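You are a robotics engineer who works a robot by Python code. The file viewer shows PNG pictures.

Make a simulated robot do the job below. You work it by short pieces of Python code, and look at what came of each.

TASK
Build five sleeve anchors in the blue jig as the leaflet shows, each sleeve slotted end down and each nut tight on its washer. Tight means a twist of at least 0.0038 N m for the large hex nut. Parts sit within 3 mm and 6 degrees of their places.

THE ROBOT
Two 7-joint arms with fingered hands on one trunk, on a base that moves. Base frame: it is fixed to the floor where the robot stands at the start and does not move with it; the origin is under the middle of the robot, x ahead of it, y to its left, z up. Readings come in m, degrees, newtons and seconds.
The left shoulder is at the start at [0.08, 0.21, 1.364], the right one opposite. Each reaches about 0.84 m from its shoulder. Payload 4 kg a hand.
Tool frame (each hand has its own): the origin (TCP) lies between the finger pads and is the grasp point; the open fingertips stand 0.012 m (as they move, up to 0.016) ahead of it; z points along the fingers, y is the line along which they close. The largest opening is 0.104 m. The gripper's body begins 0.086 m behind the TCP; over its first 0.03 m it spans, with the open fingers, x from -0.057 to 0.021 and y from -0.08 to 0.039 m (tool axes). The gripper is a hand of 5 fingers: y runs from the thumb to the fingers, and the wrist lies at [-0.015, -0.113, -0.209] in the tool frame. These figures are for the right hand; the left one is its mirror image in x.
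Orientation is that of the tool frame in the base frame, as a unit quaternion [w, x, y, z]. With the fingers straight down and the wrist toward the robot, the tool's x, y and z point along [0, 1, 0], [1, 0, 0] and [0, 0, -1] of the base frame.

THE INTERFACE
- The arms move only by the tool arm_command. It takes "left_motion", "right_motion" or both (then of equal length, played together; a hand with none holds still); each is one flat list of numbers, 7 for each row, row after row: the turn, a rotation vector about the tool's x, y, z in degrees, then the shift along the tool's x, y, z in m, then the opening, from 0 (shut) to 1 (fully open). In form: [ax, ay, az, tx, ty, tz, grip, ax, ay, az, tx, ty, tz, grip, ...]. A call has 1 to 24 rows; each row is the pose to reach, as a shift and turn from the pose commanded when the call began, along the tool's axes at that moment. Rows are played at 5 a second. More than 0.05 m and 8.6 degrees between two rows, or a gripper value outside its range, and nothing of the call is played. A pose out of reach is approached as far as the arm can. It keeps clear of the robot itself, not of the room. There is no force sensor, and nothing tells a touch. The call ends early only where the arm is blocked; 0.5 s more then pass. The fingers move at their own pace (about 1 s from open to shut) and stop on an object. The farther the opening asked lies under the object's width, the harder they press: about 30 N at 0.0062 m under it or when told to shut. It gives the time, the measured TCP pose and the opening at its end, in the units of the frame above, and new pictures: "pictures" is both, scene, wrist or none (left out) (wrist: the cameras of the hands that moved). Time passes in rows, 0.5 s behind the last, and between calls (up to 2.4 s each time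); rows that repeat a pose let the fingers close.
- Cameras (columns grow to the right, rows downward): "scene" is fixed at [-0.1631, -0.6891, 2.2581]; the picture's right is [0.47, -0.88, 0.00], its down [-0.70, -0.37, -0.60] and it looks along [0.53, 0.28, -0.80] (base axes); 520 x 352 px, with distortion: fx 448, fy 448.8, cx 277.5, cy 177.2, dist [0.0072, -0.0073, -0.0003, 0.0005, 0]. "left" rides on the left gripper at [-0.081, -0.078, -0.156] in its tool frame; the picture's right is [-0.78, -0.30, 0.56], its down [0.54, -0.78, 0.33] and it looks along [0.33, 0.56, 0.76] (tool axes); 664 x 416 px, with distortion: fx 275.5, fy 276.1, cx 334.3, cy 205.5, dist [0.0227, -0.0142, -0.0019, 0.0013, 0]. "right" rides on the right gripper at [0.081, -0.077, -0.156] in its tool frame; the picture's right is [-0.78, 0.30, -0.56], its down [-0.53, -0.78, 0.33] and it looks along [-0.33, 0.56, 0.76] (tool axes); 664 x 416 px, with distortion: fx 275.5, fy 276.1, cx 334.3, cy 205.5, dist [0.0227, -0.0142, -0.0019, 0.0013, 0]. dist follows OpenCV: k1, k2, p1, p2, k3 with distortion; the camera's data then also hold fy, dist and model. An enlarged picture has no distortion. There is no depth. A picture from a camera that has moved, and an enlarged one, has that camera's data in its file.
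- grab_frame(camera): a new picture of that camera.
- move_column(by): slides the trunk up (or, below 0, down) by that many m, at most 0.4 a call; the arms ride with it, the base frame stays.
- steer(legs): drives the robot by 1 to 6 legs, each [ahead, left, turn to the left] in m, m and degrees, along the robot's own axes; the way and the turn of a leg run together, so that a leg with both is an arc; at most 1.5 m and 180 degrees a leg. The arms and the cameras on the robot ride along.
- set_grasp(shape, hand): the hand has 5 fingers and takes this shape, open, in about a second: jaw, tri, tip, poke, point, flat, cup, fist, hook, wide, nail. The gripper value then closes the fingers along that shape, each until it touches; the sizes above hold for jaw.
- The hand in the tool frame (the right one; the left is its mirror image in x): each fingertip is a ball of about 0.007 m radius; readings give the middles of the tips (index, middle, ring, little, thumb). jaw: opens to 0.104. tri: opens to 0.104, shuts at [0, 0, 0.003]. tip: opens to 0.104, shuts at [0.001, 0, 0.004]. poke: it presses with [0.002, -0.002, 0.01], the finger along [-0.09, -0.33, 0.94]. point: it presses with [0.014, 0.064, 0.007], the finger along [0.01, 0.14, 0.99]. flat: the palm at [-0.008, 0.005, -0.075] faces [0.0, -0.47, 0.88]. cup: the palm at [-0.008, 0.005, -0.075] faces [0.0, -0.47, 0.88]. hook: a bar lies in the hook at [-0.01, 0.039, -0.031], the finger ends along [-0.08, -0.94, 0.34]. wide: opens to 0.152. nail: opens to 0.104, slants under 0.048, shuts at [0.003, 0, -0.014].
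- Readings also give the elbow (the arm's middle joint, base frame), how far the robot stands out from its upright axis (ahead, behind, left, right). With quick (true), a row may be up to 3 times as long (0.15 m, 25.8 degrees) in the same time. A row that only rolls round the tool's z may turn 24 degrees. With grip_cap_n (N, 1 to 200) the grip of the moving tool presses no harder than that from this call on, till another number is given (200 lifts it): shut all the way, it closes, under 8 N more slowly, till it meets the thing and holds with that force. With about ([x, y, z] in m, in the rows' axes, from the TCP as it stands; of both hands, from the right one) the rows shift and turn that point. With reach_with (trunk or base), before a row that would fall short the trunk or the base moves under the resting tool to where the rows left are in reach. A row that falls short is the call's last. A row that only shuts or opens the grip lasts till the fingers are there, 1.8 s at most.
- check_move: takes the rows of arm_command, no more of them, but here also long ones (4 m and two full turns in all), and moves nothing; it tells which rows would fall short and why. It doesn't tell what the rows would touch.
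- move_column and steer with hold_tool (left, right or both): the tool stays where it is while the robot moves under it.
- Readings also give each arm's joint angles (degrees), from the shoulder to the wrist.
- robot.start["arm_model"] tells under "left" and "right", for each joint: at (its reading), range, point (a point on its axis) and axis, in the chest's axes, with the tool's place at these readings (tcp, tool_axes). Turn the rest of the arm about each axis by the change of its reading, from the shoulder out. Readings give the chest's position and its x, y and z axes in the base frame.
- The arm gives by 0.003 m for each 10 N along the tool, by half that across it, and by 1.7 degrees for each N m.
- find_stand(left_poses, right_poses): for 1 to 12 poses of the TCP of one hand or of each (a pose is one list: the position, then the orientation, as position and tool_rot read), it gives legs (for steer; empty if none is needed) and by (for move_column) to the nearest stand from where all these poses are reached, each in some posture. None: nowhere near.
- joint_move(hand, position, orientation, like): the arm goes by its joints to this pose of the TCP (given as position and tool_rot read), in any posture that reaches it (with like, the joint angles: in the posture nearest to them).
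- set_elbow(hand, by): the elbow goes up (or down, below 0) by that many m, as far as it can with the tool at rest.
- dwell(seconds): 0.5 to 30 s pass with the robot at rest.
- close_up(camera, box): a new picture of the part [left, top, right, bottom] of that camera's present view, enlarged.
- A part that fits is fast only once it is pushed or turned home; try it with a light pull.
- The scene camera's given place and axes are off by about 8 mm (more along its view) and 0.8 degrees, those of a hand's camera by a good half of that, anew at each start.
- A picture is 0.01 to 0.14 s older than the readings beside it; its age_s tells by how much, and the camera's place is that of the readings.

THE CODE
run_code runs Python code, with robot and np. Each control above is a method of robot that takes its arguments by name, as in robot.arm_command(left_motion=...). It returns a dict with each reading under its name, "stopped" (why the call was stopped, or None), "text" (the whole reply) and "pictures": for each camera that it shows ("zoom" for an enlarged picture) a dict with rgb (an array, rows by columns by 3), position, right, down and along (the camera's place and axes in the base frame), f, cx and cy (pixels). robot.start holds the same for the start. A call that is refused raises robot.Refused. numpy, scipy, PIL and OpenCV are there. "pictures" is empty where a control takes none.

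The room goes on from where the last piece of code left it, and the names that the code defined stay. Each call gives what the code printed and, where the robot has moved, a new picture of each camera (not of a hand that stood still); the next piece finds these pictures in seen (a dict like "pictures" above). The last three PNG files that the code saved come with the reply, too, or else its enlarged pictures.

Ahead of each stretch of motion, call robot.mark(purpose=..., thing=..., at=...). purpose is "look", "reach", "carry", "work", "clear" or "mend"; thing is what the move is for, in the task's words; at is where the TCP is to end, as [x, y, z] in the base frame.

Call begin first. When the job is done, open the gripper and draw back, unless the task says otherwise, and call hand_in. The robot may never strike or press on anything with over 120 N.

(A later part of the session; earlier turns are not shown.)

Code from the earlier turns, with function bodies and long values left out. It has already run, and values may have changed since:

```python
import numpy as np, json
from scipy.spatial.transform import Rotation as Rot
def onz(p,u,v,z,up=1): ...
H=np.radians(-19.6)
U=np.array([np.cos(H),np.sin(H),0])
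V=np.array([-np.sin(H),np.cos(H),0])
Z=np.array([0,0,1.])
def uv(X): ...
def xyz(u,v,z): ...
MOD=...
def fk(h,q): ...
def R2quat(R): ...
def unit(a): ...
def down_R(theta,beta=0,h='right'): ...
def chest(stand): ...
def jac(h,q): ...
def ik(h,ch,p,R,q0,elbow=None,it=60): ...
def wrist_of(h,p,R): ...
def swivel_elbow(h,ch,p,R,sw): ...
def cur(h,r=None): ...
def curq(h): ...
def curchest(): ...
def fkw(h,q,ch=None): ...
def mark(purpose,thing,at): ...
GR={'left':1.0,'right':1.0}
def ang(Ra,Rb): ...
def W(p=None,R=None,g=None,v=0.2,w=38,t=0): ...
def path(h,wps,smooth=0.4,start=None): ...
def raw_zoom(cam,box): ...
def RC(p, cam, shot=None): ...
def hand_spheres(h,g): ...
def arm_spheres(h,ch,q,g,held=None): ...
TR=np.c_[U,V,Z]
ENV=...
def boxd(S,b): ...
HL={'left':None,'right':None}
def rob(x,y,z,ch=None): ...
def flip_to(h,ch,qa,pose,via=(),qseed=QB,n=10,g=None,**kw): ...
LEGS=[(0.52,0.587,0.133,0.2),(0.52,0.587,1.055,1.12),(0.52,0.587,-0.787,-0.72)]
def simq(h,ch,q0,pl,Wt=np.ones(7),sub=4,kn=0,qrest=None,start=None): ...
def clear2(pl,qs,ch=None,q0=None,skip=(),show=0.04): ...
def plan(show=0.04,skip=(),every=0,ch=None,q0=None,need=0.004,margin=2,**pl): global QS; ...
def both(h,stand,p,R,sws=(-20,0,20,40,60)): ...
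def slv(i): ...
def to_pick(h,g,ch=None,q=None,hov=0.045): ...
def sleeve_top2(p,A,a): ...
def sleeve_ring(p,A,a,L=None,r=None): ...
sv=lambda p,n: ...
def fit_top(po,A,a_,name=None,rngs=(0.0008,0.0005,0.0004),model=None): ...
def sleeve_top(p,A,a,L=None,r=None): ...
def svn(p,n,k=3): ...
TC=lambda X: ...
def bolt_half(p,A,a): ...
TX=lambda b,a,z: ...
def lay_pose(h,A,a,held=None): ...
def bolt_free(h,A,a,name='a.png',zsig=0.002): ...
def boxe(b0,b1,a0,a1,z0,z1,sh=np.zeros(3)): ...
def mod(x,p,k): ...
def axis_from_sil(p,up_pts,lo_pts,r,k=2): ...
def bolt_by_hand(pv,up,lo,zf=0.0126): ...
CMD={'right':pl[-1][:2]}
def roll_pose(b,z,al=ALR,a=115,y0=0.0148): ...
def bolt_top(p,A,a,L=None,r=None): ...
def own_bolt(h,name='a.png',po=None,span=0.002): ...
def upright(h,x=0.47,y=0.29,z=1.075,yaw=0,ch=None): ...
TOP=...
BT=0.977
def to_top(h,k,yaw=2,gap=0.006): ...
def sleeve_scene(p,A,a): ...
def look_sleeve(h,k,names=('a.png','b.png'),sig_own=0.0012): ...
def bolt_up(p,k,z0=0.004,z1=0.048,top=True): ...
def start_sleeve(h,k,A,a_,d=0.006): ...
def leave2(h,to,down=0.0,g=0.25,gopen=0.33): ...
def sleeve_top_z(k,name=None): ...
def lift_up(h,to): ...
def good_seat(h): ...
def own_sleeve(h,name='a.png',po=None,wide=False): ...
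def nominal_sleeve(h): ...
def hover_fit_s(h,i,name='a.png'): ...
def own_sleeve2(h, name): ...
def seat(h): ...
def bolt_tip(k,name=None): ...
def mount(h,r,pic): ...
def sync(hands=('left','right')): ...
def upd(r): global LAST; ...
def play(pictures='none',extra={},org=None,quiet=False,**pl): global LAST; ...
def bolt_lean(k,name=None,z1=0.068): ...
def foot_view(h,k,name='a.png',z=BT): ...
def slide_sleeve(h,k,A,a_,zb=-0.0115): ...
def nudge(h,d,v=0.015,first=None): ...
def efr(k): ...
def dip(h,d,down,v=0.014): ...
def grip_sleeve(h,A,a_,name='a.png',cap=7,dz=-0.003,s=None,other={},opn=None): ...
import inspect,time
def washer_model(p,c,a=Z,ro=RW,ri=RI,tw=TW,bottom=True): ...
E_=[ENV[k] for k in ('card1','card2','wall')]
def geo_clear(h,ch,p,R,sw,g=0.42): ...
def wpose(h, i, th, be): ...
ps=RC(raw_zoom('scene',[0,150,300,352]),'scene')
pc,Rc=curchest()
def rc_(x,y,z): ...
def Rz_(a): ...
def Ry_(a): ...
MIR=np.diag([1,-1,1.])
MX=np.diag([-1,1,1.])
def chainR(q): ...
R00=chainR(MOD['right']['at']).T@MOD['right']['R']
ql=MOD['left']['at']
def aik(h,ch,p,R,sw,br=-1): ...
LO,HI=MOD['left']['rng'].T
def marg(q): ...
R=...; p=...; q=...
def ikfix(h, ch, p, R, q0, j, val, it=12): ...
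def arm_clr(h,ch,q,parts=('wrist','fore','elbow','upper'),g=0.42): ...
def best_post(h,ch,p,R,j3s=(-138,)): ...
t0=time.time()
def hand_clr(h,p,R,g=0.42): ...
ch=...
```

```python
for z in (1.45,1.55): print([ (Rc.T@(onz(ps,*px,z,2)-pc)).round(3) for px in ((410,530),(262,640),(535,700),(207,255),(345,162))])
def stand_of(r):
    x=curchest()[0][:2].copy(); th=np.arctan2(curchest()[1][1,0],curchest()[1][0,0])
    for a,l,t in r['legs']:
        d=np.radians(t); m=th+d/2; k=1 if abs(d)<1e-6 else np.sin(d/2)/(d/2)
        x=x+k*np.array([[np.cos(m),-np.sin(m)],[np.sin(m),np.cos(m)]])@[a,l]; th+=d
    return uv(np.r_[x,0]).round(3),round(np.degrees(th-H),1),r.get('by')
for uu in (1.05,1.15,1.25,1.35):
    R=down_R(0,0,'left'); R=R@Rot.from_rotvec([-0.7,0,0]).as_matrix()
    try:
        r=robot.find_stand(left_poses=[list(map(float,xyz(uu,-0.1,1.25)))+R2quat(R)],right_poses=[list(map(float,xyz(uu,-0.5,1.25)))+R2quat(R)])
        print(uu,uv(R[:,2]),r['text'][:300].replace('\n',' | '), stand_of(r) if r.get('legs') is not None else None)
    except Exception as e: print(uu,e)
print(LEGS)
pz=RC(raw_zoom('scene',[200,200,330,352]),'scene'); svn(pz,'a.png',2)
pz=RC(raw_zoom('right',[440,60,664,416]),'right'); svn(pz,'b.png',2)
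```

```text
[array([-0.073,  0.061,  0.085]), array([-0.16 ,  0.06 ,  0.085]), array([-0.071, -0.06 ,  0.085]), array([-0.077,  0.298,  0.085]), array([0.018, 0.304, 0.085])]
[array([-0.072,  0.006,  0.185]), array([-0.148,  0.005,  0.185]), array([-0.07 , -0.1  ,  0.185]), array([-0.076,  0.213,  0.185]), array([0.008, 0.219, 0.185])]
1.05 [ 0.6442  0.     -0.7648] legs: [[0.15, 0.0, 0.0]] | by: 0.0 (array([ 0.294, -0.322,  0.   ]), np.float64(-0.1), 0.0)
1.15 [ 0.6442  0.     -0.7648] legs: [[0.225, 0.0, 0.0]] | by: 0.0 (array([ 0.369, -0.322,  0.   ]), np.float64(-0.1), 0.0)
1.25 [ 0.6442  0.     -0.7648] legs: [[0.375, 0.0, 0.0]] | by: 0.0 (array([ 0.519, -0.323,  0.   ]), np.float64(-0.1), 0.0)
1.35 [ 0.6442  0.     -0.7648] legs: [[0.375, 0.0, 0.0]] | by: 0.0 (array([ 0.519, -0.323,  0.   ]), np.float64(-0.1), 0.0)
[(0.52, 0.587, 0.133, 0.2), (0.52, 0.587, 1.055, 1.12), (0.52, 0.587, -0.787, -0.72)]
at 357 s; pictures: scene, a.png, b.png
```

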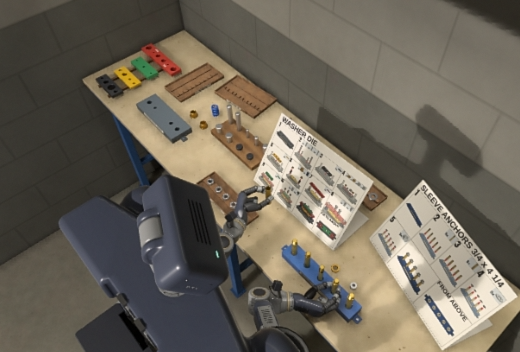

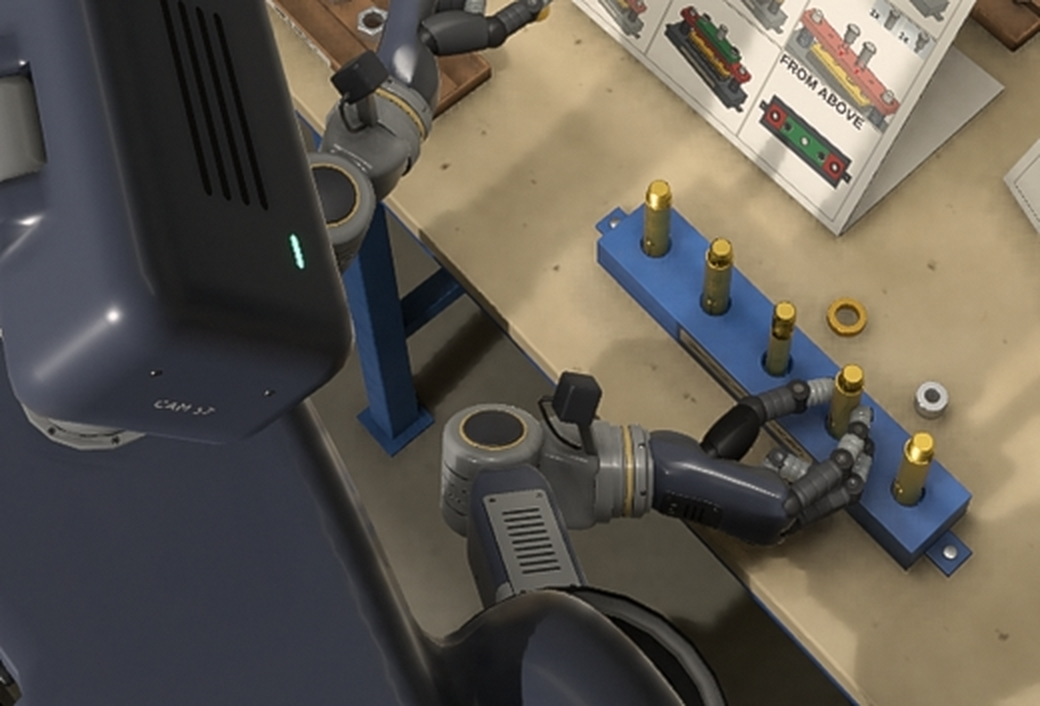

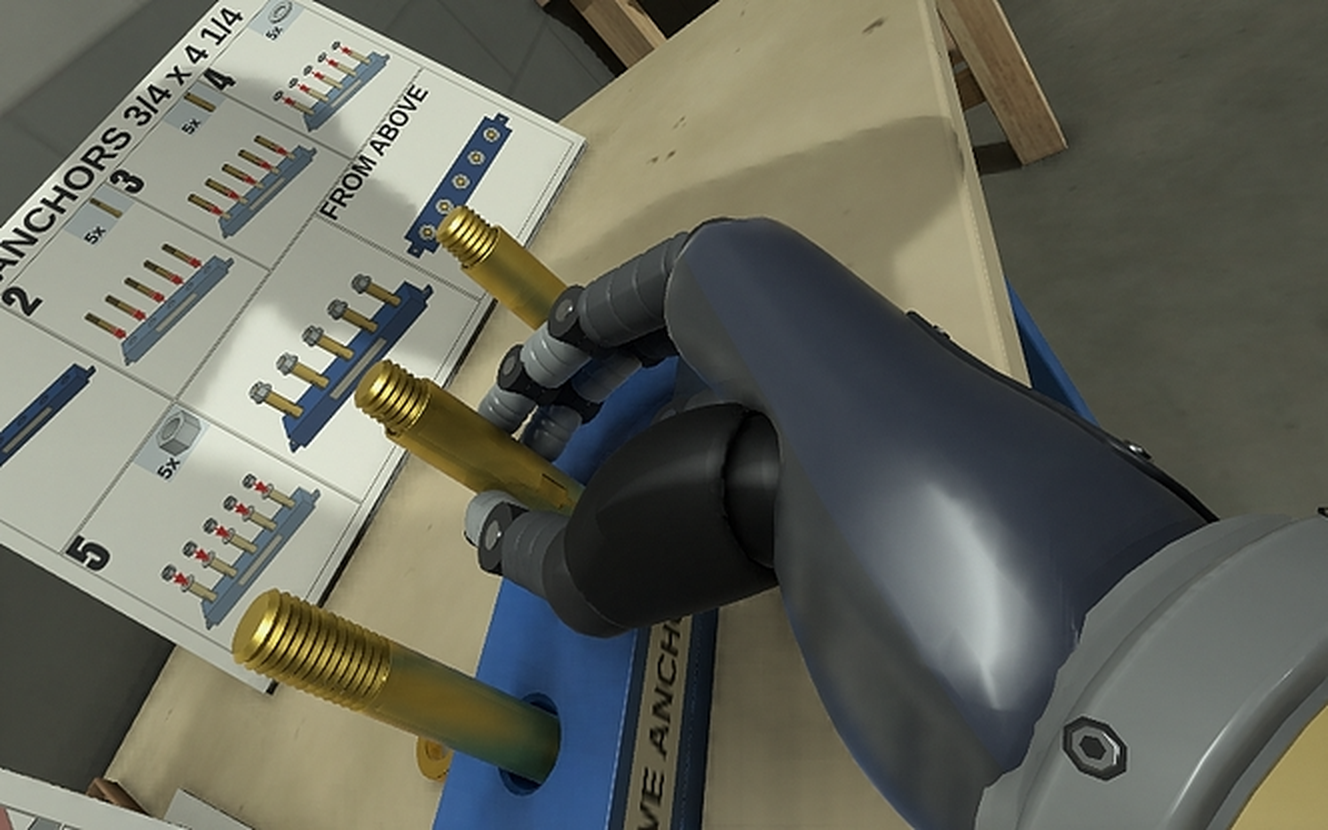

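```python
SW=(0.51,-0.175,0,1.364); chW=chest(SW)
TH,BE=48,21
SG={'left':1,'right':-1}
def ready(h,ch,x=0.43,y=0.35,z=1.175,th=TH,be=BE):
    R=wpose(h,0,SG[h]*th,be)[1]; Rr=ch[1]@chW[1].T
    return rob(x,SG[h]*y,z,ch),Rr@R
def into(h,i,p0,R0,g=0.47,pose=None):
    p,R=pose or wpose(h,i,SG[h]*TH,BE)
    return [W(p+0.25*Z+0.25*((p0-p)@V)*V,R,g,v=0.22),W(p+0.1*Z,v=0.18),W(p+0.03*Z,v=0.1),W(p,v=0.04)]
QR={}
for h,iis in (('left',(0,1,2)),('right',(4,3))):
    for i in iis:
        p,R=wpose(h,i,SG[h]*TH,BE); b=best_post(h,chW,p,R,(-140,)); q=np.radians(b[1]); q,_=ikfix(h,chW,p,R,q,2,np.radians(-140))
        pr,Rr=ready(h,chW); pl=path(h,into(h,i,pr,Rr),start=(pr,Rr,0.47))
        back=pl[::-1][1:]+[(pr,Rr,0.47)]; Q=simq(h,chW,q,back)
        print(h,i,b,'ready q',np.degrees(Q[-1]).round(0),'margin',min(marg(x) for x in Q).round(0),'min clr',min(arm_clr(h,chW,x) for x in Q))
        QR[h,i]=Q[-1]
print(np.degrees(Q[::2]).round(0))
```

```text
left 0 (np.float64(0.028838282391997434), [-3, 77, -140, 61, 77, -75, 120], ('fore', 'card1')) ready q [  50.  123. -115.  107.   81.  -83.   96.] margin 1.0 min clr (np.float64(0.026181741552202223), 'wrist', 'card1')
left 1 (np.float64(0.02626862955957828), [-12, 76, -140, 53, 84, -77, 118], ('fore', 'card1')) ready q [  49.  123. -115.  107.   81.  -83.   96.] margin 1.0 min clr (np.float64(0.02649816280175106), 'wrist', 'card1')
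left 2 (np.float64(0.017532852243359064), [-22, 75, -140, 44, 90, -79, 116], ('fore', 'card1')) ready q [  49.  123. -115.  107.   81.  -83.   96.] margin 1.0 min clr (np.float64(0.01875958847973605), 'fore', 'card1')
right 4 (np.float64(0.017761621405433872), [-22, 75, -140, 43, 91, -79, 116], ('fore', 'card1')) ready q [  50.  123. -115.  107.   81.  -83.   96.] margin 1.0 min clr (np.float64(0.018980355900926636), 'fore', 'card1')
right 3 (np.float64(0.008163961703929648), [-34, 70, -140, 24, 98, -82, 108], ('fore', 'card1')) ready q [  50.  123. -115.  107.   81.  -83.   96.] margin 1.0 min clr (np.float64(0.00944014497578069), 'fore', 'card1')
[[ -34.   70. -140.   25.   98.  -82.  108.]
 [ -33.   73. -140.   29.   98.  -83.  109.]
 [ -31.   77. -140.   34.   98.  -84.  111.]
 [ -29.   83. -140.   41.   99.  -86.  112.]
 [ -25.   90. -139.   51.   99.  -88.  114.]
 [ -18.  101. -138.   64.  100.  -89.  114.]
 [ -10.  112. -136.   74.  102.  -90.  112.]
 [   1.  120. -135.   87.  102.  -86.  111.]
 [  21.  122. -125.   99.   93.  -86.  108.]
 [  40.  123. -118.  106.   85.  -85.  101.]
 [  50.  123. -115.  107.   81.  -83.   96.]]
at 357 s; pictures: none, as the robot has not moved
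```

```python
def col_u(ps_): 
    t=np.radians(abs(ps_)); return -0.072*np.cos(t)+0.06*np.sin(t)
for h,iis,vs in (('left',(0,1,2),-0.19),('left',(2,3),-0.29),('right',(4,3,2),-0.19)):
  for ps_ in (15,30,45):
    us=0.475-0.04-col_u(ps_)
    for zc in (1.364,1.42,1.46):
        ch=chest((us,vs,-SG[h]*ps_,zc)); s=f'{h} v{vs} psi{ps_} u{us:.3f} z{zc}: '
        for j3 in (-110,-125,-138):
            r=[best_post(h,ch,*wpose(h,i,SG[h]*TH,BE),(j3,)) for i in iis]; s+=f'  j3 {j3} {[round(x[0]*1000) for x in r]}'
        print(s,r[0][1:2])
```

```text
left v-0.19 psi15 u0.489 z1.364:   j3 -110 [-2, 11, 15]  j3 -125 [24, 29, 27]  j3 -138 [35, 36, 31] ([23, 77, -138, 73, 66, -78, 125],)
left v-0.19 psi15 u0.489 z1.42:   j3 -110 [3, 13, 15]  j3 -125 [23, 27, 24]  j3 -138 [33, 34, 28] ([20, 67, -138, 61, 63, -74, 123],)
left v-0.19 psi15 u0.489 z1.46:   j3 -110 [9, 15, 14]  j3 -125 [23, 25, 20]  j3 -138 [31, 31, 24] ([17, 61, -138, 51, 62, -71, 121],)
left v-0.19 psi30 u0.467 z1.364:   j3 -110 [-18, 1, 15]  j3 -125 [22, 31, 32]  j3 -138 [37, 38, 33] ([47, 76, -138, 80, 58, -79, 126],)
left v-0.19 psi30 u0.467 z1.42:   j3 -110 [-8, 7, 16]  j3 -125 [21, 29, 30]  j3 -138 [35, 38, 34] ([46, 66, -138, 69, 54, -76, 125],)
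left v-0.19 psi30 u0.467 z1.46:   j3 -110 [2, 13, 17]  j3 -125 [21, 28, 28]  j3 -138 [34, 36, 31] ([43, 60, -138, 60, 52, -72, 123],)
left v-0.19 psi45 u0.443 z1.364:   j3 -110 [-32, -19, -1]  j3 -125 [10, 24, 29]  j3 -138 [33, 38, 33] ([73, 75, -138, 84, 50, -79, 123],)
left v-0.19 psi45 u0.443 z1.42:   j3 -110 [-23, -9, 4]  j3 -125 [11, 22, 27]  j3 -138 [32, 37, 33] ([72, 65, -138, 73, 45, -76, 122],)
left v-0.19 psi45 u0.443 z1.46:   j3 -110 [-10, 2, 10]  j3 -125 [13, 23, 26]  j3 -138 [31, 35, 33] ([70, 59, -138, 64, 43, -72, 121],)
left v-0.29 psi15 u0.489 z1.364:   j3 -110 [-3, 10]  j3 -125 [22, 20]  j3 -138 [32, 21] ([22, 77, -138, 73, 67, -78, 125],)
left v-0.29 psi15 u0.489 z1.42:   j3 -110 [2, 13]  j3 -125 [20, 19]  j3 -138 [30, 20] ([20, 67, -138, 61, 63, -75, 124],)
left v-0.29 psi15 u0.489 z1.46:   j3 -110 [6, 15]  j3 -125 [20, 19]  j3 -138 [27, 20] ([16, 61, -138, 51, 63, -71, 122],)
left v-0.29 psi30 u0.467 z1.364:   j3 -110 [-19, 0]  j3 -125 [20, 20]  j3 -138 [34, 21] ([46, 76, -138, 80, 59, -79, 127],)
left v-0.29 psi30 u0.467 z1.42:   j3 -110 [-10, 6]  j3 -125 [18, 20]  j3 -138 [32, 21] ([45, 66, -138, 69, 54, -76, 125],)
left v-0.29 psi30 u0.467 z1.46:   j3 -110 [0, 12]  j3 -125 [19, 19]  j3 -138 [30, 21] ([42, 60, -138, 60, 53, -73, 124],)
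left v-0.29 psi45 u0.443 z1.364:   j3 -110 [-35, -20]  j3 -125 [8, 19]  j3 -138 [30, 21] ([72, 75, -138, 84, 51, -79, 124],)
left v-0.29 psi45 u0.443 z1.42:   j3 -110 [-25, -9]  j3 -125 [9, 19]  j3 -138 [28, 21] ([71, 65, -138, 73, 45, -76, 123],)
left v-0.29 psi45 u0.443 z1.46:   j3 -110 [-12, 1]  j3 -125 [11, 19]  j3 -138 [27, 20] ([69, 59, -138, 64, 43, -72, 122],)
right v-0.19 psi15 u0.489 z1.364:   j3 -110 [16, 16, 5]  j3 -125 [26, 23, 10]  j3 -138 [30, 25, 12] ([-3, 76, -138, 54, 86, -80, 123],)
right v-0.19 psi15 u0.489 z1.42:   j3 -110 [15, 12, -1000]  j3 -125 [22, 14, -1000]  j3 -138 [26, 15, -1000] ([-8, 66, -138, 40, 85, -76, 120],)
right v-0.19 psi15 u0.489 z1.46:   j3 -110 [12, -1000, -1000]  j3 -125 [16, -1000, -1000]  j3 -138 [19, -1000, -1000] ([-13, 58, -138, 27, 87, -73, 115],)
right v-0.19 psi30 u0.467 z1.364:   j3 -110 [19, 27, 22]  j3 -125 [34, 36, 28]  j3 -138 [37, 39, 30] ([19, 77, -138, 66, 79, -80, 129],)
right v-0.19 psi30 u0.467 z1.42:   j3 -110 [20, 25, 18]  j3 -125 [31, 31, 21]  j3 -138 [35, 34, 23] ([16, 67, -138, 54, 77, -76, 127],)
right v-0.19 psi30 u0.467 z1.46:   j3 -110 [19, 21, -1000]  j3 -125 [28, 25, -1000]  j3 -138 [31, 27, -1000] ([13, 60, -138, 43, 77, -73, 124],)
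right v-0.19 psi45 u0.443 z1.364:   j3 -110 [10, 26, 27]  j3 -125 [33, 40, 36]  j3 -138 [37, 42, 38] ([44, 77, -138, 74, 72, -80, 131],)
right v-0.19 psi45 u0.443 z1.42:   j3 -110 [13, 26, 25]  j3 -125 [31, 37, 32]  j3 -138 [37, 41, 35] ([42, 67, -138, 62, 68, -77, 129],)
right v-0.19 psi45 u0.443 z1.46:   j3 -110 [16, 25, 21]  j3 -125 [30, 33, 27]  j3 -138 [35, 37, 30] ([39, 61, -138, 52, 67, -73, 127],)
at 357 s; pictures: none, as the robot has not moved
```

```python
ZC=1.42
STD={'left':(0.487,-0.19,-15),'right':(0.467,-0.195,30)}
def ready(h,ch,x=0.39,y=0.31,dz=-0.255):
    chw=chest((*STD[h],ZC)); R=wpose(h,0,SG[h]*TH,BE)[1]
    return rob(x,SG[h]*y,ch[0][2]+dz,ch),ch[1]@chw[1].T@R
def into(h,i,p0,R0,g=0.47,pose=None):
    p,R=pose or wpose(h,i,SG[h]*TH,BE)
    return [W(p+0.21*Z+0.15*((p0-p)@V)*V,R,g,v=0.22),W(p+0.1*Z,v=0.18),W(p+0.03*Z,v=0.1),W(p,v=0.04)]
for h,iis in (('left',(0,1,2)),('right',(4,3))):
    chw=chest((*STD[h],ZC))
    for i in iis:
        p,R=wpose(h,i,SG[h]*TH,BE); b=best_post(h,chw,p,R,(-134,)); q=np.radians(b[1]); q,_=ikfix(h,chw,p,R,q,2,np.radians(-134))
        pr,Rr=ready(h,chw); pl=path(h,into(h,i,pr,Rr),start=(pr,Rr,0.47))
        back=pl[::-1][1:]+[(pr,Rr,0.47)]; Q=simq(h,chw,q,back)
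        print(h,i,b[1],'ready',uv(pr).round(3),np.degrees(Q[-1]).round(0),'margin',min(marg(x) for x in Q).round(0),'min clr',min(arm_clr(h,chw,x,('hand','wrist','fore','elbow')) for x in Q))
        QR[h,i]=Q[-1]
ch=curchest()
p,R=cur('right')
wp=[W(p-0.002*Z,v=0.025),W(t=0.2),W(p-0.001*Z,g=0.33,t=0.6),W(t=0.1),W(p-0.04*U+0.018*Z,v=0.09),W(p-0.07*U+0.08*Z-0.02*V,v=0.16),W(p-0.075*U+0.15*Z-0.14*V,v=0.2)]
pl=path('right',wp); plan(right=pl,skip=('b3',),need=0.001)
qa=QS['right'][-1]; qc=QR['right',4]
QJ=[qa+(qc-qa)*t for t in np.linspace(0,1,14)]; PJ=[(*fkw('right',q),0.33) for q in QJ]
for q,p_ in zip(QJ,PJ): print(np.degrees(q).round(0),uv(p_[0]).round(3))
clear2({'right':PJ},{'right':QJ},show=0.08)
```

```text
left 0 [23, 65, -134, 61, 58, -77, 121] ready [0.944 0.008 1.165] [  43.  105. -115.  108.   77.  -99.  119.] margin 13.0 min clr (np.float64(0.025490990207941593), 'hand', 'wall')
left 1 [12, 66, -134, 55, 67, -77, 122] ready [0.944 0.008 1.165] [  41.  109. -119.  108.   81.  -94.  120.] margin 13.0 min clr (np.float64(0.024261438278164203), 'hand', 'wall')
left 2 [1, 65, -134, 47, 75, -78, 121] ready [0.944 0.008 1.165] [  38.  113. -123.  108.   84.  -90.  120.] margin 11.0 min clr (np.float64(0.021648568144238073), 'wrist', 'card1')
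right 4 [17, 66, -134, 53, 73, -79, 126] ready [ 0.96  -0.268  1.165] [  39.  107. -118.  100.   88.  -99.  127.] margin 13.0 min clr (np.float64(0.024604962950082493), 'wrist', 'card1')
right 3 [5, 65, -134, 39, 83, -79, 121] ready [ 0.96  -0.268  1.165] [  37.  112. -123.  100.   92.  -94.  127.] margin 12.0 min clr (np.float64(0.022662469653869886), 'hand', 'wall')
right 16 rows; end q [-27. -26. -16. 108.  87.  81.   3.] miss 0.0 limit margin 11.0 (j6 row 9) max step 9.0
clearance: [('right hand jig', 5, 2), ('right hand b2', 14, 5), ('right hand table', 14, 2), ('right hand b4', 15, 5)]
16 rows: every row is in reach
[-27. -26. -16. 108.  87.  81.   3.] [ 0.519 -0.526  1.075]
[-22. -16. -24. 107.  87.  67.  13.] [ 0.575 -0.431  1.129]
[-17.  -6. -32. 107.  87.  53.  22.] [ 0.606 -0.344  1.207]
[-12.   4. -39. 106.  88.  39.  32.] [ 0.606 -0.269  1.291]
[ -7.  15. -47. 105.  88.  25.  41.] [ 0.578 -0.204  1.359]
[ -2.  25. -55. 105.  88.  12.  51.] [ 0.531 -0.15   1.397]
[  4.  35. -63. 104.  88.  -2.  60.] [ 0.481 -0.109  1.393]
[  9.  46. -71. 104.  88. -16.  70.] [ 0.444 -0.087  1.348]
[ 14.  56. -79. 103.  88. -30.  79.] [ 0.431 -0.094  1.274]
[ 19.  66. -87. 103.  88. -44.  89.] [ 0.444 -0.137  1.188]
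[ 24.  77. -95. 102.  88. -58.  98.] [ 0.476 -0.222  1.112]
[  29.   87. -103.  101.   88.  -71.  108.] [ 0.513 -0.343  1.066]
[  34.   97. -110.  101.   88.  -85.  117.] [ 0.537 -0.488  1.064]
[  39.  107. -118.  100.   88.  -99.  127.] [ 0.533 -0.633  1.11 ]
clearance: [('L hand R hand', 7, 9), ('L wrist R hand', 52, 9), ('L fore R hand', 73, 9)]
at 357 s; pictures: scene
```

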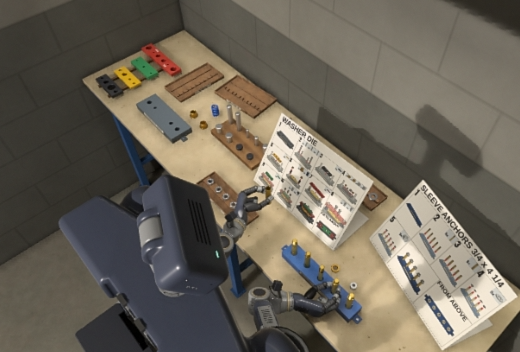

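```python
def flipb(q):
    q=q.copy(); w=lambda a:(a+np.pi)%(2*np.pi)-np.pi; q[4]=w(q[4]+np.pi); q[5]*=-1; q[6]=w(q[6]+np.pi); return q
qc=flipb(QR['right',4])
QJ=[qa+(qc-qa)*t for t in np.linspace(0,1,14)]; PJ=[(*fkw('right',q),0.33) for q in QJ]
for q,p_ in zip(QJ,PJ): print(np.degrees(q).round(0),uv(p_[0]).round(3),uv(p_[1][:,2]).round(2))
clear2({'right':PJ},{'right':QJ},show=0.08)
```

```text
[-27. -26. -16. 108.  87.  81.   3.] [ 0.519 -0.526  1.075] [ 0.99 -0.04 -0.11]
[-22. -16. -24. 107.  74.  82.  -1.] [ 0.547 -0.482  1.172] [ 0.99 -0.01  0.14]
[-17.  -6. -32. 107.  60.  84.  -5.] [ 0.548 -0.448  1.274] [0.91 0.   0.41]
[-12.   4. -39. 106.  46.  85. -10.] [ 0.517 -0.42   1.368] [0.74 0.01 0.67]
[ -7.  15. -47. 105.  32.  86. -14.] [ 0.461 -0.391  1.438] [0.49 0.04 0.87]
[ -2.  25. -55. 105.  18.  88. -18.] [ 0.39  -0.359  1.473] [0.18 0.1  0.98]
[  4.  35. -63. 104.   5.  89. -23.] [ 0.322 -0.325  1.465] [-0.15  0.2   0.97]
[  9.  46. -71. 104.  -9.  91. -27.] [ 0.273 -0.293  1.417] [-0.46  0.32  0.83]
[ 14.  56. -79. 103. -23.  92. -32.] [ 0.256 -0.274  1.339] [-0.69  0.45  0.56]
[ 19.  66. -87. 103. -37.  93. -36.] [ 0.275 -0.28   1.247] [-0.81  0.54  0.2 ]
[ 24.  77. -95. 102. -50.  95. -40.] [ 0.328 -0.319  1.162] [-0.81  0.56 -0.19]
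[  29.   87. -103.  101.  -64.   96.  -45.] [ 0.4   -0.396  1.101] [-0.7   0.46 -0.55]
[  34.   97. -110.  101.  -78.   98.  -49.] [ 0.475 -0.505  1.081] [-0.53  0.24 -0.82]
[  39.  107. -118.  100.  -92.   99.  -53.] [ 0.533 -0.633  1.11 ] [-0.35 -0.07 -0.93]
clearance: []
at 357 s; pictures: none, as the robot has not moved
```

```python
def jdev(h,qa,qc,ch=None,n=15):
    P=np.array([fkw(h,qa+(qc-qa)*t,ch)[0] for t in np.linspace(0,1,n)]); a,b=P[0],P[-1]; t=np.clip((P-a)@(b-a)/((b-a)@(b-a)),0,1)
    return np.linalg.norm(P-a-t[:,None]*(b-a),axis=1).max(),min(a[2],b[2])-P[:,2].min(),np.linalg.norm(np.diff(P,axis=0),axis=1).sum(),P
ch=curchest(); h='right'
pr,Rr=ready(h,ch)
cands={}
for dy in (0,30,60,80):
  for x_,y_ in ((0.39,0.31),(0.46,0.27),(0.5,0.2)):
    p2=rob(x_,-y_,pr[2],ch); R2=Rz_(np.radians(dy))@Rr
    Q=simq(h,ch,QR['right',4],path(h,[W(p2,R2)],start=(pr,Rr,0.4))); cands[dy,x_,y_]=(p2,R2,Q[-1])
p,R=cur('right'); q00=simq(h,ch,curq(h),path(h,wp[:-1]))[-1]; p00,R00_=fkw(h,q00)
starts={}
for yaw in (0,30,55):
  for pitch in (0,25,45):
    for d in ((0.0,-0.1,0.07),(0.06,-0.02,0.09),(0.04,-0.2,0.09)):
        R1=Rz_(np.radians(yaw))@Rot.from_rotvec(V*np.radians(pitch)).as_matrix()@R; p1=p00+d[0]*U+d[1]*V+d[2]*Z
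        Q=simq(h,ch,q00,path(h,[W(p1,R1)],start=(p00,R00_,0.4)),sub=2)
        if min(marg(x) for x in Q)>4: starts[yaw,pitch,d]=(p1,R1,Q[-1])
out=[]
for ks,(p1,R1,q1) in starts.items():
    for kc,(p2,R2,q2) in cands.items():
        dv,sink,L_,P=jdev(h,q1,q2); out.append((dv+2*max(sink,0),ks,kc,round(dv,3),round(sink,3),round(L_,2),np.degrees(q1).round(0),np.degrees(q2).round(0)))
out.sort(key=lambda t:t[0])
for o in out[:14]: print(*o[1:])
```

```text
(55, 0, (0.06, -0.02, 0.09)) (80, 0.46, 0.27) 0.464 0.0 1.22 [-38. -30.  20. 113.  93.   4.   4.] [  49.  115. -122.  118.   49.  -58.   81.]
(55, 0, (0.06, -0.02, 0.09)) (80, 0.39, 0.31) 0.465 0.0 1.24 [-38. -30.  20. 113.  93.   4.   4.] [  63.  119. -126.  132.   37.  -54.   87.]
(55, 0, (0.06, -0.02, 0.09)) (60, 0.39, 0.31) 0.467 0.0 1.26 [-38. -30.  20. 113.  93.   4.   4.] [  53.  116. -123.  127.   53.  -71.   98.]
(30, 0, (0.06, -0.02, 0.09)) (80, 0.46, 0.27) 0.475 0.0 1.29 [-28. -24.  -8. 111.  92.  45.  -5.] [  49.  115. -122.  118.   49.  -58.   81.]
(55, 0, (0.06, -0.02, 0.09)) (80, 0.5, 0.2) 0.475 0.0 1.21 [-38. -30.  20. 113.  93.   4.   4.] [  33.  111. -120.  108.   56.  -65.   81.]
(55, 0, (0.06, -0.02, 0.09)) (60, 0.46, 0.27) 0.465 0.005 1.24 [-38. -30.  20. 113.  93.   4.   4.] [  40.  112. -121.  112.   60.  -73.   92.]
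(0, 0, (0.06, -0.02, 0.09)) (80, 0.46, 0.27) 0.479 0.0 1.33 [-26.  -1. -30.  94.  95.  94.  -7.] [  49.  115. -122.  118.   49.  -58.   81.]
(55, 0, (0.06, -0.02, 0.09)) (0, 0.39, 0.31) 0.446 0.017 1.22 [-38. -30.  20. 113.  93.   4.   4.] [  39.  107. -118.  100.   88.  -99.  127.]
(30, 0, (0.06, -0.02, 0.09)) (80, 0.39, 0.31) 0.481 0.0 1.32 [-28. -24.  -8. 111.  92.  45.  -5.] [  63.  119. -126.  132.   37.  -54.   87.]
(55, 0, (0.06, -0.02, 0.09)) (30, 0.39, 0.31) 0.462 0.011 1.26 [-38. -30.  20. 113.  93.   4.   4.] [  43.  112. -120.  115.   73.  -88.  113.]
(0, 0, (0.06, -0.02, 0.09)) (80, 0.39, 0.31) 0.487 0.0 1.36 [-26.  -1. -30.  94.  95.  94.  -7.] [  63.  119. -126.  132.   37.  -54.   87.]
(30, 0, (0.06, -0.02, 0.09)) (60, 0.39, 0.31) 0.483 0.007 1.34 [-28. -24.  -8. 111.  92.  45.  -5.] [  53.  116. -123.  127.   53.  -71.   98.]
(55, 0, (0.06, -0.02, 0.09)) (30, 0.46, 0.27) 0.459 0.019 1.24 [-38. -30.  20. 113.  93.   4.   4.] [  32.  108. -119.   98.   76.  -90.  107.]
(30, 0, (0.06, -0.02, 0.09)) (80, 0.5, 0.2) 0.486 0.008 1.28 [-28. -24.  -8. 111.  92.  45.  -5.] [  33.  111. -120.  108.   56.  -65.   81.]
at 357 s; pictures: none, as the robot has not moved
```

```python
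def swivel_path(h,ch,q,dz,n=12):
    p,R=fkw(h,q,ch); Q=[q]; z0=fk(h,q)[2][3][2]
    for k in range(400):
        pp,RR,P,J=jac(h,q); nv=np.linalg.svd(J)[2][-1]; A=fk(h,q)[3]; dE=(np.cross(A[:3],P[3]-P[:3])*nv[:3,None]).sum(0)
        if k==0: sg=np.sign((dE@[0,SG[h],0.3])*dz); nv*=sg
        else: nv*=np.sign(nv@pv_)
        pv_=nv; q2,e=ikfix(h,ch,p,R,q+0.03*nv,2,(q+0.03*nv)[2],3)
        if marg(q2)<2: break
        q=q2; Q.append(q)
        if abs(fk(h,q)[2][3][2]-z0)>=abs(dz): break
    return np.array(Q)
h='right'
for dy,x_,y_ in ((80,0.46,0.27),(60,0.46,0.27),(60,0.42,0.31),(45,0.44,0.3)):
    p2=rob(x_,-y_,pr[2],ch); R2=Rz_(np.radians(dy))@Rr
    qup=simq(h,ch,QR['right',4],path(h,[W(p2,R2)],start=(pr,Rr,0.4)))[-1]
    print(dy,x_,y_,'up',np.degrees(qup).round(0),'elbow z',fk(h,qup)[2][3].round(3))
    for sw in (0,30,60,90): 
        q,E,d=aik(h,ch,p2,R2,sw); q,e,_=ik(h,ch,p2,R2,q,E); print('    ',sw,np.degrees(q).round(0),round(e,4))
```

```text
80 0.46 0.27 up [  49.  115. -122.  118.   49.  -58.   81.] elbow z [ 0.241 -0.421  0.136]
     0 [  1.  19.   0. 118. -15. -98. -17.] 0.0
     30 [  51.   34.  -62.  118.    5. -100.    9.] 0.0
     60 [ 62.  58. -85. 118.  23. -94.  34.] 0.0
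     90 [  60.   84. -100.  118.   38.  -81.   56.] 0.0
60 0.46 0.27 up [  40.  112. -121.  112.   60.  -73.   92.] elbow z [ 0.275 -0.4    0.123]
     0 [  -6.   23.    0.  112.  -32. -103.    1.] 0.0
     30 [  39.   36.  -57.  112.   -7. -112.   25.] 0.0
     60 [  50.   59.  -82.  112.   19. -109.   52.] 0.0
     90 [ 50.  84. -99. 112.  41. -96.  74.] 0.0
60 0.42 0.31 up [  51.  115. -122.  121.   55.  -69.   94.] elbow z [ 0.233 -0.426  0.138]
     0 [   2.   17.    0.  121.  -27. -103.   -6.] 0.0
     30 [  55.   33.  -65.  121.   -4. -110.   21.] 0.0
     60 [  64.   58.  -86.  121.   19. -107.   48.] 0.0
     90 [  63.   84. -101.  121.   39.  -94.   71.] 0.0
45 0.44 0.3 up [  42.  112. -121.  111.   66.  -80.  100.] elbow z [ 0.27  -0.406  0.122]
     0 [  -4.   24.    0.  111.  -39. -108.    9.] 0.0
     30 [  37.   35.  -52.  111.  -14. -114.   31.] 0.0318
     60 [  52.   63.  -84.  111.   23. -114.   64.] 0.0153
     90 [  52.   84.  -99.  111.   44. -104.   83.] 0.0
at 357 s; pictures: none, as the robot has not moved
```

```python
def readyN(h,ch=None,x=0.45,y=0.30,dz=-0.255,be=BE,yaw=0):
    ch=ch or curchest(); R=ch[1]@TR.T@down_R(SG[h]*yaw,be,h); return rob(x,SG[h]*y,ch[0][2]+dz,ch),R
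print(ang(readyN('right',yaw=78)[1],ready('right',curchest())[1]),ang(readyN('left',yaw=63)[1],ready('left',curchest())[1]))
h='right'; ch=curchest(); p,R=cur(h)
wp=[W(p-0.002*Z,v=0.025),W(t=0.2),W(p-0.001*Z,g=0.33,t=0.6),W(t=0.1),W(p-0.04*U+0.018*Z,v=0.09),W(p-0.065*U+0.085*Z-0.01*V,v=0.16)]
qa=simq(h,ch,curq(h),path(h,wp))[-1]; print(np.degrees(qa).round(0))
pose=readyN(h)
fl=flip_to(h,ch,qa,pose,via=[xyz(0.56,-0.46,1.09)],qseed=np.radians([0,20,0,115,-15,-98,-17]),n=10,g=0.45,v=0.2,w=36)
pl=path(h,wp+fl); ok=plan(right=pl,skip=('b3',),need=0.001,every=2)
```

```text
8.536531116011111e-15 4.240195349059843e-15
[-31.  -0. -37.  78.  99. 106.  11.]
right to q [  6.  18.   0. 120. -13. -98. -20.]
right 33 rows; end q [ -94.  -65.   50.  130.  163.   76. -117.] miss 64.8 limit margin 1.0 (j2 row 26) max step 29.0
[[ -34.   14.  -36.   47.  112.   99.   29.]
 [ -35.   14.  -36.   47.  112.   99.   29.]
 [ -34.   14.  -36.   47.  112.   99.   29.]
 [ -34.   12.  -37.   52.  110.  101.   27.]
 [ -33.    6.  -37.   63.  106.  104.   21.]
 [ -30.   -3.  -36.   78.   96.  101.   11.]
 [ -30.  -16.  -26.   88.   81.   81.    8.]
 [ -33.  -25.  -12.   97.   71.   62.    7.]
 [ -36.  -32.   -0.  106.   67.   46.    1.]
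 [ -34.  -36.    7.  114.   70.   31.  -13.]
 [ -19.  -36.    9.  121.   90.   11.  -47.]
 [ -46.  -40.   29.  126.  133.   24.  -88.]
 [ -67.  -47.   45.  130.  153.   38. -105.]
 [ -89.  -65.   54.  131.  162.   54. -100.]
 [ -92.  -65.   53.  131.  163.   63. -109.]
 [ -94.  -65.   51.  130.  163.   72. -114.]
 [ -94.  -65.   50.  130.  163.   76. -117.]]
clearance: [('right hand jig', 5, 2), ('right hand b2', 14, 4), ('right hand table', 14, 2), ('right hand b4', 15, 5)]
33 rows: every row is in reach
NOT OK
at 357 s; pictures: scene
```

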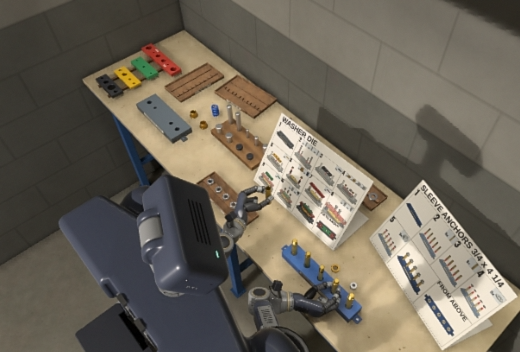

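```python
out=[]
ends={}
for x_,y_ in ((0.45,0.30),(0.5,0.26),(0.52,0.32)):
  for al in (0,20):
    for yaw in (-20,0):
      p2,R2=readyN(h,x=x_,y=y_,yaw=yaw); R2=R2@Rot.from_rotvec([-np.radians(al),0,0]).as_matrix()
      for sw in (10,25,45):
        q,E,d=aik(h,ch,p2,R2,sw); q,e,_=ik(h,ch,p2,R2,q,E)
        if e<1e-4 and marg(q)>4: ends[x_,y_,al,yaw,sw]=(p2,R2,q)
starts={}
for yaw in (0,20,35):
  for pitch in (0,20):
    for d in ((0.0,-0.06,0.06),(0.04,-0.02,0.06),(0.04,-0.15,0.06),(0.06,-0.24,0.06)):
        R1=Rz_(np.radians(yaw))@Rot.from_rotvec(V*np.radians(pitch)).as_matrix()@R; p1=p00+d[0]*U+d[1]*V+d[2]*Z
        Q=simq(h,ch,q00,path(h,[W(p1,R1)],start=(p00,R00_,0.4)),sub=2)
        if min(marg(x) for x in Q)>4: starts[yaw,pitch,d]=(p1,R1,Q[-1])
for ks,(p1,R1,q1) in starts.items():
    for kc,(p2,R2,q2) in ends.items():
        dv,sink,L_,P=jdev(h,q1,q2,n=9); out.append((dv+2*max(sink-0.02,0),ks,kc,round(dv,3),round(sink,3),round(L_,2),np.degrees(q1).round(0),np.degrees(q2).round(0)))
out.sort(key=lambda t:t[0])
for o in out[:12]: print(*o[1:])
print()
for o in [o for o in out if o[2][2]==0 and o[1][0]<=20][:10]: print(*o[1:])
```

```text
(35, 0, (0.04, -0.02, 0.06)) (0.45, 0.3, 20, -20, 45) 0.033 0.0 0.23 [-34. -29.  -3. 108.  84.  41.   7.] [-74. -40.  83. 125.  38. -53. -18.]
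(35, 0, (0.04, -0.15, 0.06)) (0.45, 0.3, 20, -20, 45) 0.051 0.0 0.16 [-43. -43.  24. 110.  77.  27.  31.] [-74. -40.  83. 125.  38. -53. -18.]
(35, 0, (0.0, -0.06, 0.06)) (0.45, 0.3, 20, -20, 45) 0.056 0.0 0.24 [-41. -41.   2. 112.  80.  44.  18.] [-74. -40.  83. 125.  38. -53. -18.]
(35, 0, (0.06, -0.24, 0.06)) (0.45, 0.3, 20, -20, 45) 0.057 0.0 0.14 [-55. -51.  42. 103.  71.  24.  54.] [-74. -40.  83. 125.  38. -53. -18.]
(20, 0, (0.04, -0.02, 0.06)) (0.45, 0.3, 20, -20, 45) 0.057 0.0 0.26 [-29. -20. -17. 103.  87.  64.   1.] [-74. -40.  83. 125.  38. -53. -18.]
(20, 0, (0.06, -0.24, 0.06)) (0.45, 0.3, 20, -20, 45) 0.059 0.0 0.16 [-32. -36.  29. 107.  86.  24.  21.] [-74. -40.  83. 125.  38. -53. -18.]
(35, 0, (0.06, -0.24, 0.06)) (0.45, 0.3, 20, -20, 25) 0.067 0.0 0.17 [-55. -51.  42. 103.  71.  24.  54.] [-72. -23.  92. 125.  37. -64. -35.]
(20, 0, (0.06, -0.24, 0.06)) (0.45, 0.3, 20, -20, 25) 0.07 0.0 0.18 [-32. -36.  29. 107.  86.  24.  21.] [-72. -23.  92. 125.  37. -64. -35.]
(20, 0, (0.04, -0.15, 0.06)) (0.45, 0.3, 20, -20, 45) 0.07 0.0 0.19 [-30. -35.   9. 110.  86.  41.  13.] [-74. -40.  83. 125.  38. -53. -18.]
(35, 0, (0.04, -0.02, 0.06)) (0.45, 0.3, 20, -20, 25) 0.072 0.0 0.28 [-34. -29.  -3. 108.  84.  41.   7.] [-72. -23.  92. 125.  37. -64. -35.]
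(20, 0, (0.0, -0.06, 0.06)) (0.45, 0.3, 20, -20, 45) 0.077 0.0 0.26 [-33. -32. -12. 109.  83.  64.   8.] [-74. -40.  83. 125.  38. -53. -18.]
(0, 0, (0.06, -0.24, 0.06)) (0.45, 0.3, 20, -20, 45) 0.078 0.0 0.22 [-19. -25.  10. 106.  93.  48.   4.] [-74. -40.  83. 125.  38. -53. -18.]

(20, 0, (0.06, -0.24, 0.06)) (0.5, 0.26, 0, -20, 10) 0.179 0.0 0.44 [-32. -36.  29. 107.  86.  24.  21.] [ 26.  25. -23. 112.   7. -93. -25.]
(20, 0, (0.06, -0.24, 0.06)) (0.45, 0.3, 0, -20, 10) 0.196 0.0 0.43 [-32. -36.  29. 107.  86.  24.  21.] [ 43.  20. -30. 121.  13. -96. -31.]
(0, 0, (0.06, -0.24, 0.06)) (0.5, 0.26, 0, -20, 10) 0.197 0.0 0.52 [-19. -25.  10. 106.  93.  48.   4.] [ 26.  25. -23. 112.   7. -93. -25.]
(20, 0, (0.06, -0.24, 0.06)) (0.5, 0.26, 0, 0, 10) 0.202 0.0 0.49 [-32. -36.  29. 107.  86.  24.  21.] [ 16.  27. -22. 109. -11. -98.  -5.]
(20, 0, (0.06, -0.24, 0.06)) (0.52, 0.32, 0, -20, 10) 0.203 0.0 0.44 [-32. -36.  29. 107.  86.  24.  21.] [ 32.  29. -20. 105.  13. -90. -33.]
(20, 0, (0.04, -0.02, 0.06)) (0.45, 0.3, 0, -20, 10) 0.206 0.0 0.56 [-29. -20. -17. 103.  87.  64.   1.] [ 43.  20. -30. 121.  13. -96. -31.]
(20, 0, (0.04, -0.02, 0.06)) (0.52, 0.32, 0, -20, 10) 0.207 0.0 0.58 [-29. -20. -17. 103.  87.  64.   1.] [ 32.  29. -20. 105.  13. -90. -33.]
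(20, 0, (0.04, -0.02, 0.06)) (0.52, 0.32, 0, 0, 10) 0.211 0.0 0.63 [-29. -20. -17. 103.  87.  64.   1.] [ 24.  30. -20. 104.  -5. -93. -12.]
(0, 0, (0.06, -0.24, 0.06)) (0.52, 0.32, 0, -20, 10) 0.212 0.0 0.5 [-19. -25.  10. 106.  93.  48.   4.] [ 32.  29. -20. 105.  13. -90. -33.]
(20, 0, (0.04, -0.15, 0.06)) (0.52, 0.32, 0, -20, 10) 0.214 0.0 0.49 [-30. -35.   9. 110.  86.  41.  13.] [ 32.  29. -20. 105.  13. -90. -33.]
at 357 s; pictures: none, as the robot has not moved
```

```python
h='right'; p,R=cur(h)
wr=wp+[W(xyz(0.58,-0.66,1.12),Rz_(np.radians(8))@R,v=0.22)]
pr_=path('right',wr)
pll=path('left',[W(t=1.9)]+to_top('left',2,yaw=0,gap=0.005))
ok=plan(right=pr_,left=pll,skip=('b3','b2'),need=0.001)
if ok:
    print(uv(pll[-1][0]))
    mark('clear','sleeve',pr_[-1][0]); play(right=pr_[:11],quiet=True) if False else None
```

```text
right 19 rows; end q [-21. -31.  21. 118. 108.  34.  -9.] miss 0.0 limit margin 10.0 (j6 row 9) max step 11.0
left 23 rows; end q [-27.  23. -58.  61. 120. 112.  13.] miss 0.0 limit margin 3.0 (j6 row 20) max step 16.0
clearance: [('right hand jig', 5, 2), ('right hand table', 14, 2), ('right hand b4', 15, 5), ('left held b1', 35, 17), ('left hand b1', 36, 22), ('left held b0', 37, 14)]
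23 rows: every row is in reach
[ 0.5983 -0.3208  1.0254]
at 357 s; pictures: scene
```

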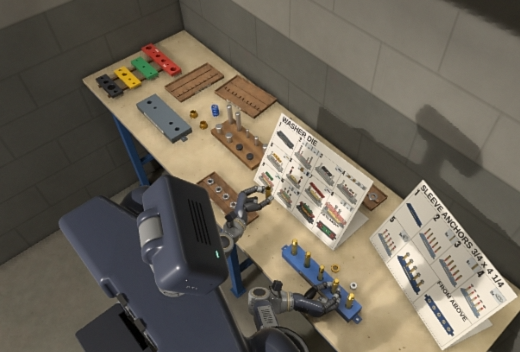

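```python
HLs=dict(HL)
for yaw in (-8,):
    pll=path('left',[W(t=1.9)]+to_top('left',2,yaw=yaw,gap=0.004))
    sl=path('left',[W(pll[-1][0]-0.098*Z,v=0.05)],start=pll[-1]); HL['left']=None
    plan(right=pr_,left=pll+sl,skip=('b2',('right','b3')),need=0.001); HL.update(HLs)
ok=plan(right=pr_,left=pll,skip=('b3','b2'),need=0.001)
if ok:
    mark('clear','sleeve',pr_[-1][0]); play(right=pr_[:9],quiet=True,org=CMD) if False else None
    k=10
    mark('clear','sleeve',pr_[k-1][0]); play(right=pr_[:k],quiet=True) if False else None
```

```text
right 19 rows; end q [-21. -31.  21. 118. 108.  34.  -9.] miss 0.0 limit margin 10.0 (j6 row 9) max step 11.0
left 35 rows; end q [-33.  22. -58.  41. 124. 100.  32.] miss 0.0 limit margin 13.0 (j6 row 21) max step 13.0
clearance: [('left hand jig', -1, 34), ('right hand jig', 5, 2), ('left hand b1', 11, 32), ('right hand table', 14, 2), ('right hand b4', 15, 5), ('left hand table', 16, 34), ('left hand b3', 25, 34), ('left hand b0', 39, 15)]
35 rows: every row is in reach
NOT OK
right 19 rows; end q [-21. -31.  21. 118. 108.  34.  -9.] miss 0.0 limit margin 10.0 (j6 row 9) max step 11.0
left 23 rows; end q [-17.  17. -62.  68. 111. 102.  10.] miss 0.0 limit margin 13.0 (j6 row 21) max step 13.0
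clearance: [('right hand jig', 5, 2), ('right hand table', 14, 2), ('right hand b4', 15, 5), ('left hand b1', 30, 22), ('left held b1', 34, 17), ('left held b0', 36, 15), ('left hand b0', 39, 15)]
23 rows: every row is in reach
at 357 s; pictures: scene
```

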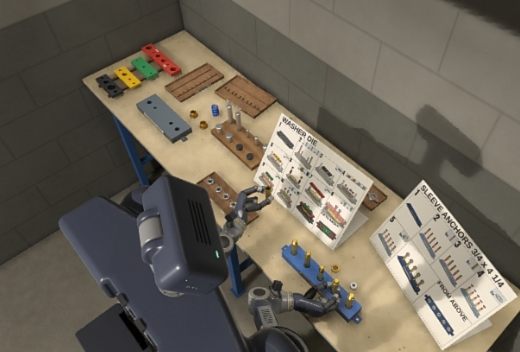

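```python
p,R=CMD['right']
a=path('right',[W(p-0.002*Z,v=0.025),W(t=0.2),W(p-0.001*Z,g=0.33,t=0.6)],start=(p,R,GR['right']),smooth=0.2)
mark('clear','sleeve',a[-1][0]); play(right=a,org=CMD)
pr_=path('right',[W(p-0.04*U+0.018*Z,v=0.09),W(p-0.065*U+0.085*Z-0.01*V,v=0.16),W(xyz(0.58,-0.66,1.12),Rz_(np.radians(8))@R,v=0.22)])
pll=path('left',[W(t=0.8)]+to_top('left',2,yaw=-8,gap=0.004))
if plan(right=pr_,left=pll,skip=('b3','b2'),need=0.001):
    mark('carry','sleeve',pll[-1][0]); play(right=pr_,left=pll)
    A2,a_=own_sleeve('left','b.png')
    print('foot-tip',(uv(A2-np.r_[TOP[2][:2],BT])*1000).round(1),'tilt',np.degrees(uv(a_)[:2]).round(1))
    pz=foot_view('left',2,'a.png',z=BT+0.004)
```

```text
right at [ 0.5934 -0.3859  0.925 ] off mm [ 0.5 -1.9 -0.3] raw off [ 1.1 -1.1  0.7] deg 0.27 w 0.034 q [-34.7, 14.1, -36.2, 48.0, 111.6, 99.5, 28.3] elbow [ 0.277 -0.509  1.073]
right 14 rows; end q [-21. -31.  21. 117. 108.  34.  -8.] miss 0.0 limit margin 10.0 (j6 row 4) max step 11.0
left 17 rows; end q [-17.  17. -62.  68. 111. 102.  10.] miss 0.0 limit margin 13.0 (j6 row 15) max step 14.0
clearance: [('right hand jig', 10, 0), ('right hand b4', 15, 0), ('right hand table', 18, 0), ('left hand b1', 30, 16), ('left held b1', 34, 11), ('left held b0', 36, 9), ('left hand b0', 39, 9)]
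17 rows: every row is in reach
right at [ 0.5794 -0.6594  1.1207] off mm [-0.6  0.6  0.7] raw off [0.4 0.7 0. ] deg 0.32 w 0.034 q [-20.3, -31.3, 19.6, 118.1, 106.4, 34.4, -7.6] elbow [ 0.059 -0.583  1.116]
left at [ 0.5982 -0.3224  1.0249] off mm [-0.5 -1.2  0.5] raw off [ 0.8 -1.2  0.7] deg 0.31 w 0.0107 q [-14.9, 16.5, -64.4, 69.3, 111.5, 102.6, 9.9] elbow [ 0.303 -0.117  1.074]
['109/124']
left end [43.5 -4.7  1.6] dir [-0.996  0.032 -0.087] at x=0 [ 0.  -3.3 -2.2] tip dist [17.6, 17.5, 13.5]
foot-tip [-0.1 -1.4  4.4] tilt [0.2 0.4]
at 364 s; pictures: scene, right, left, b.png, a.png
```

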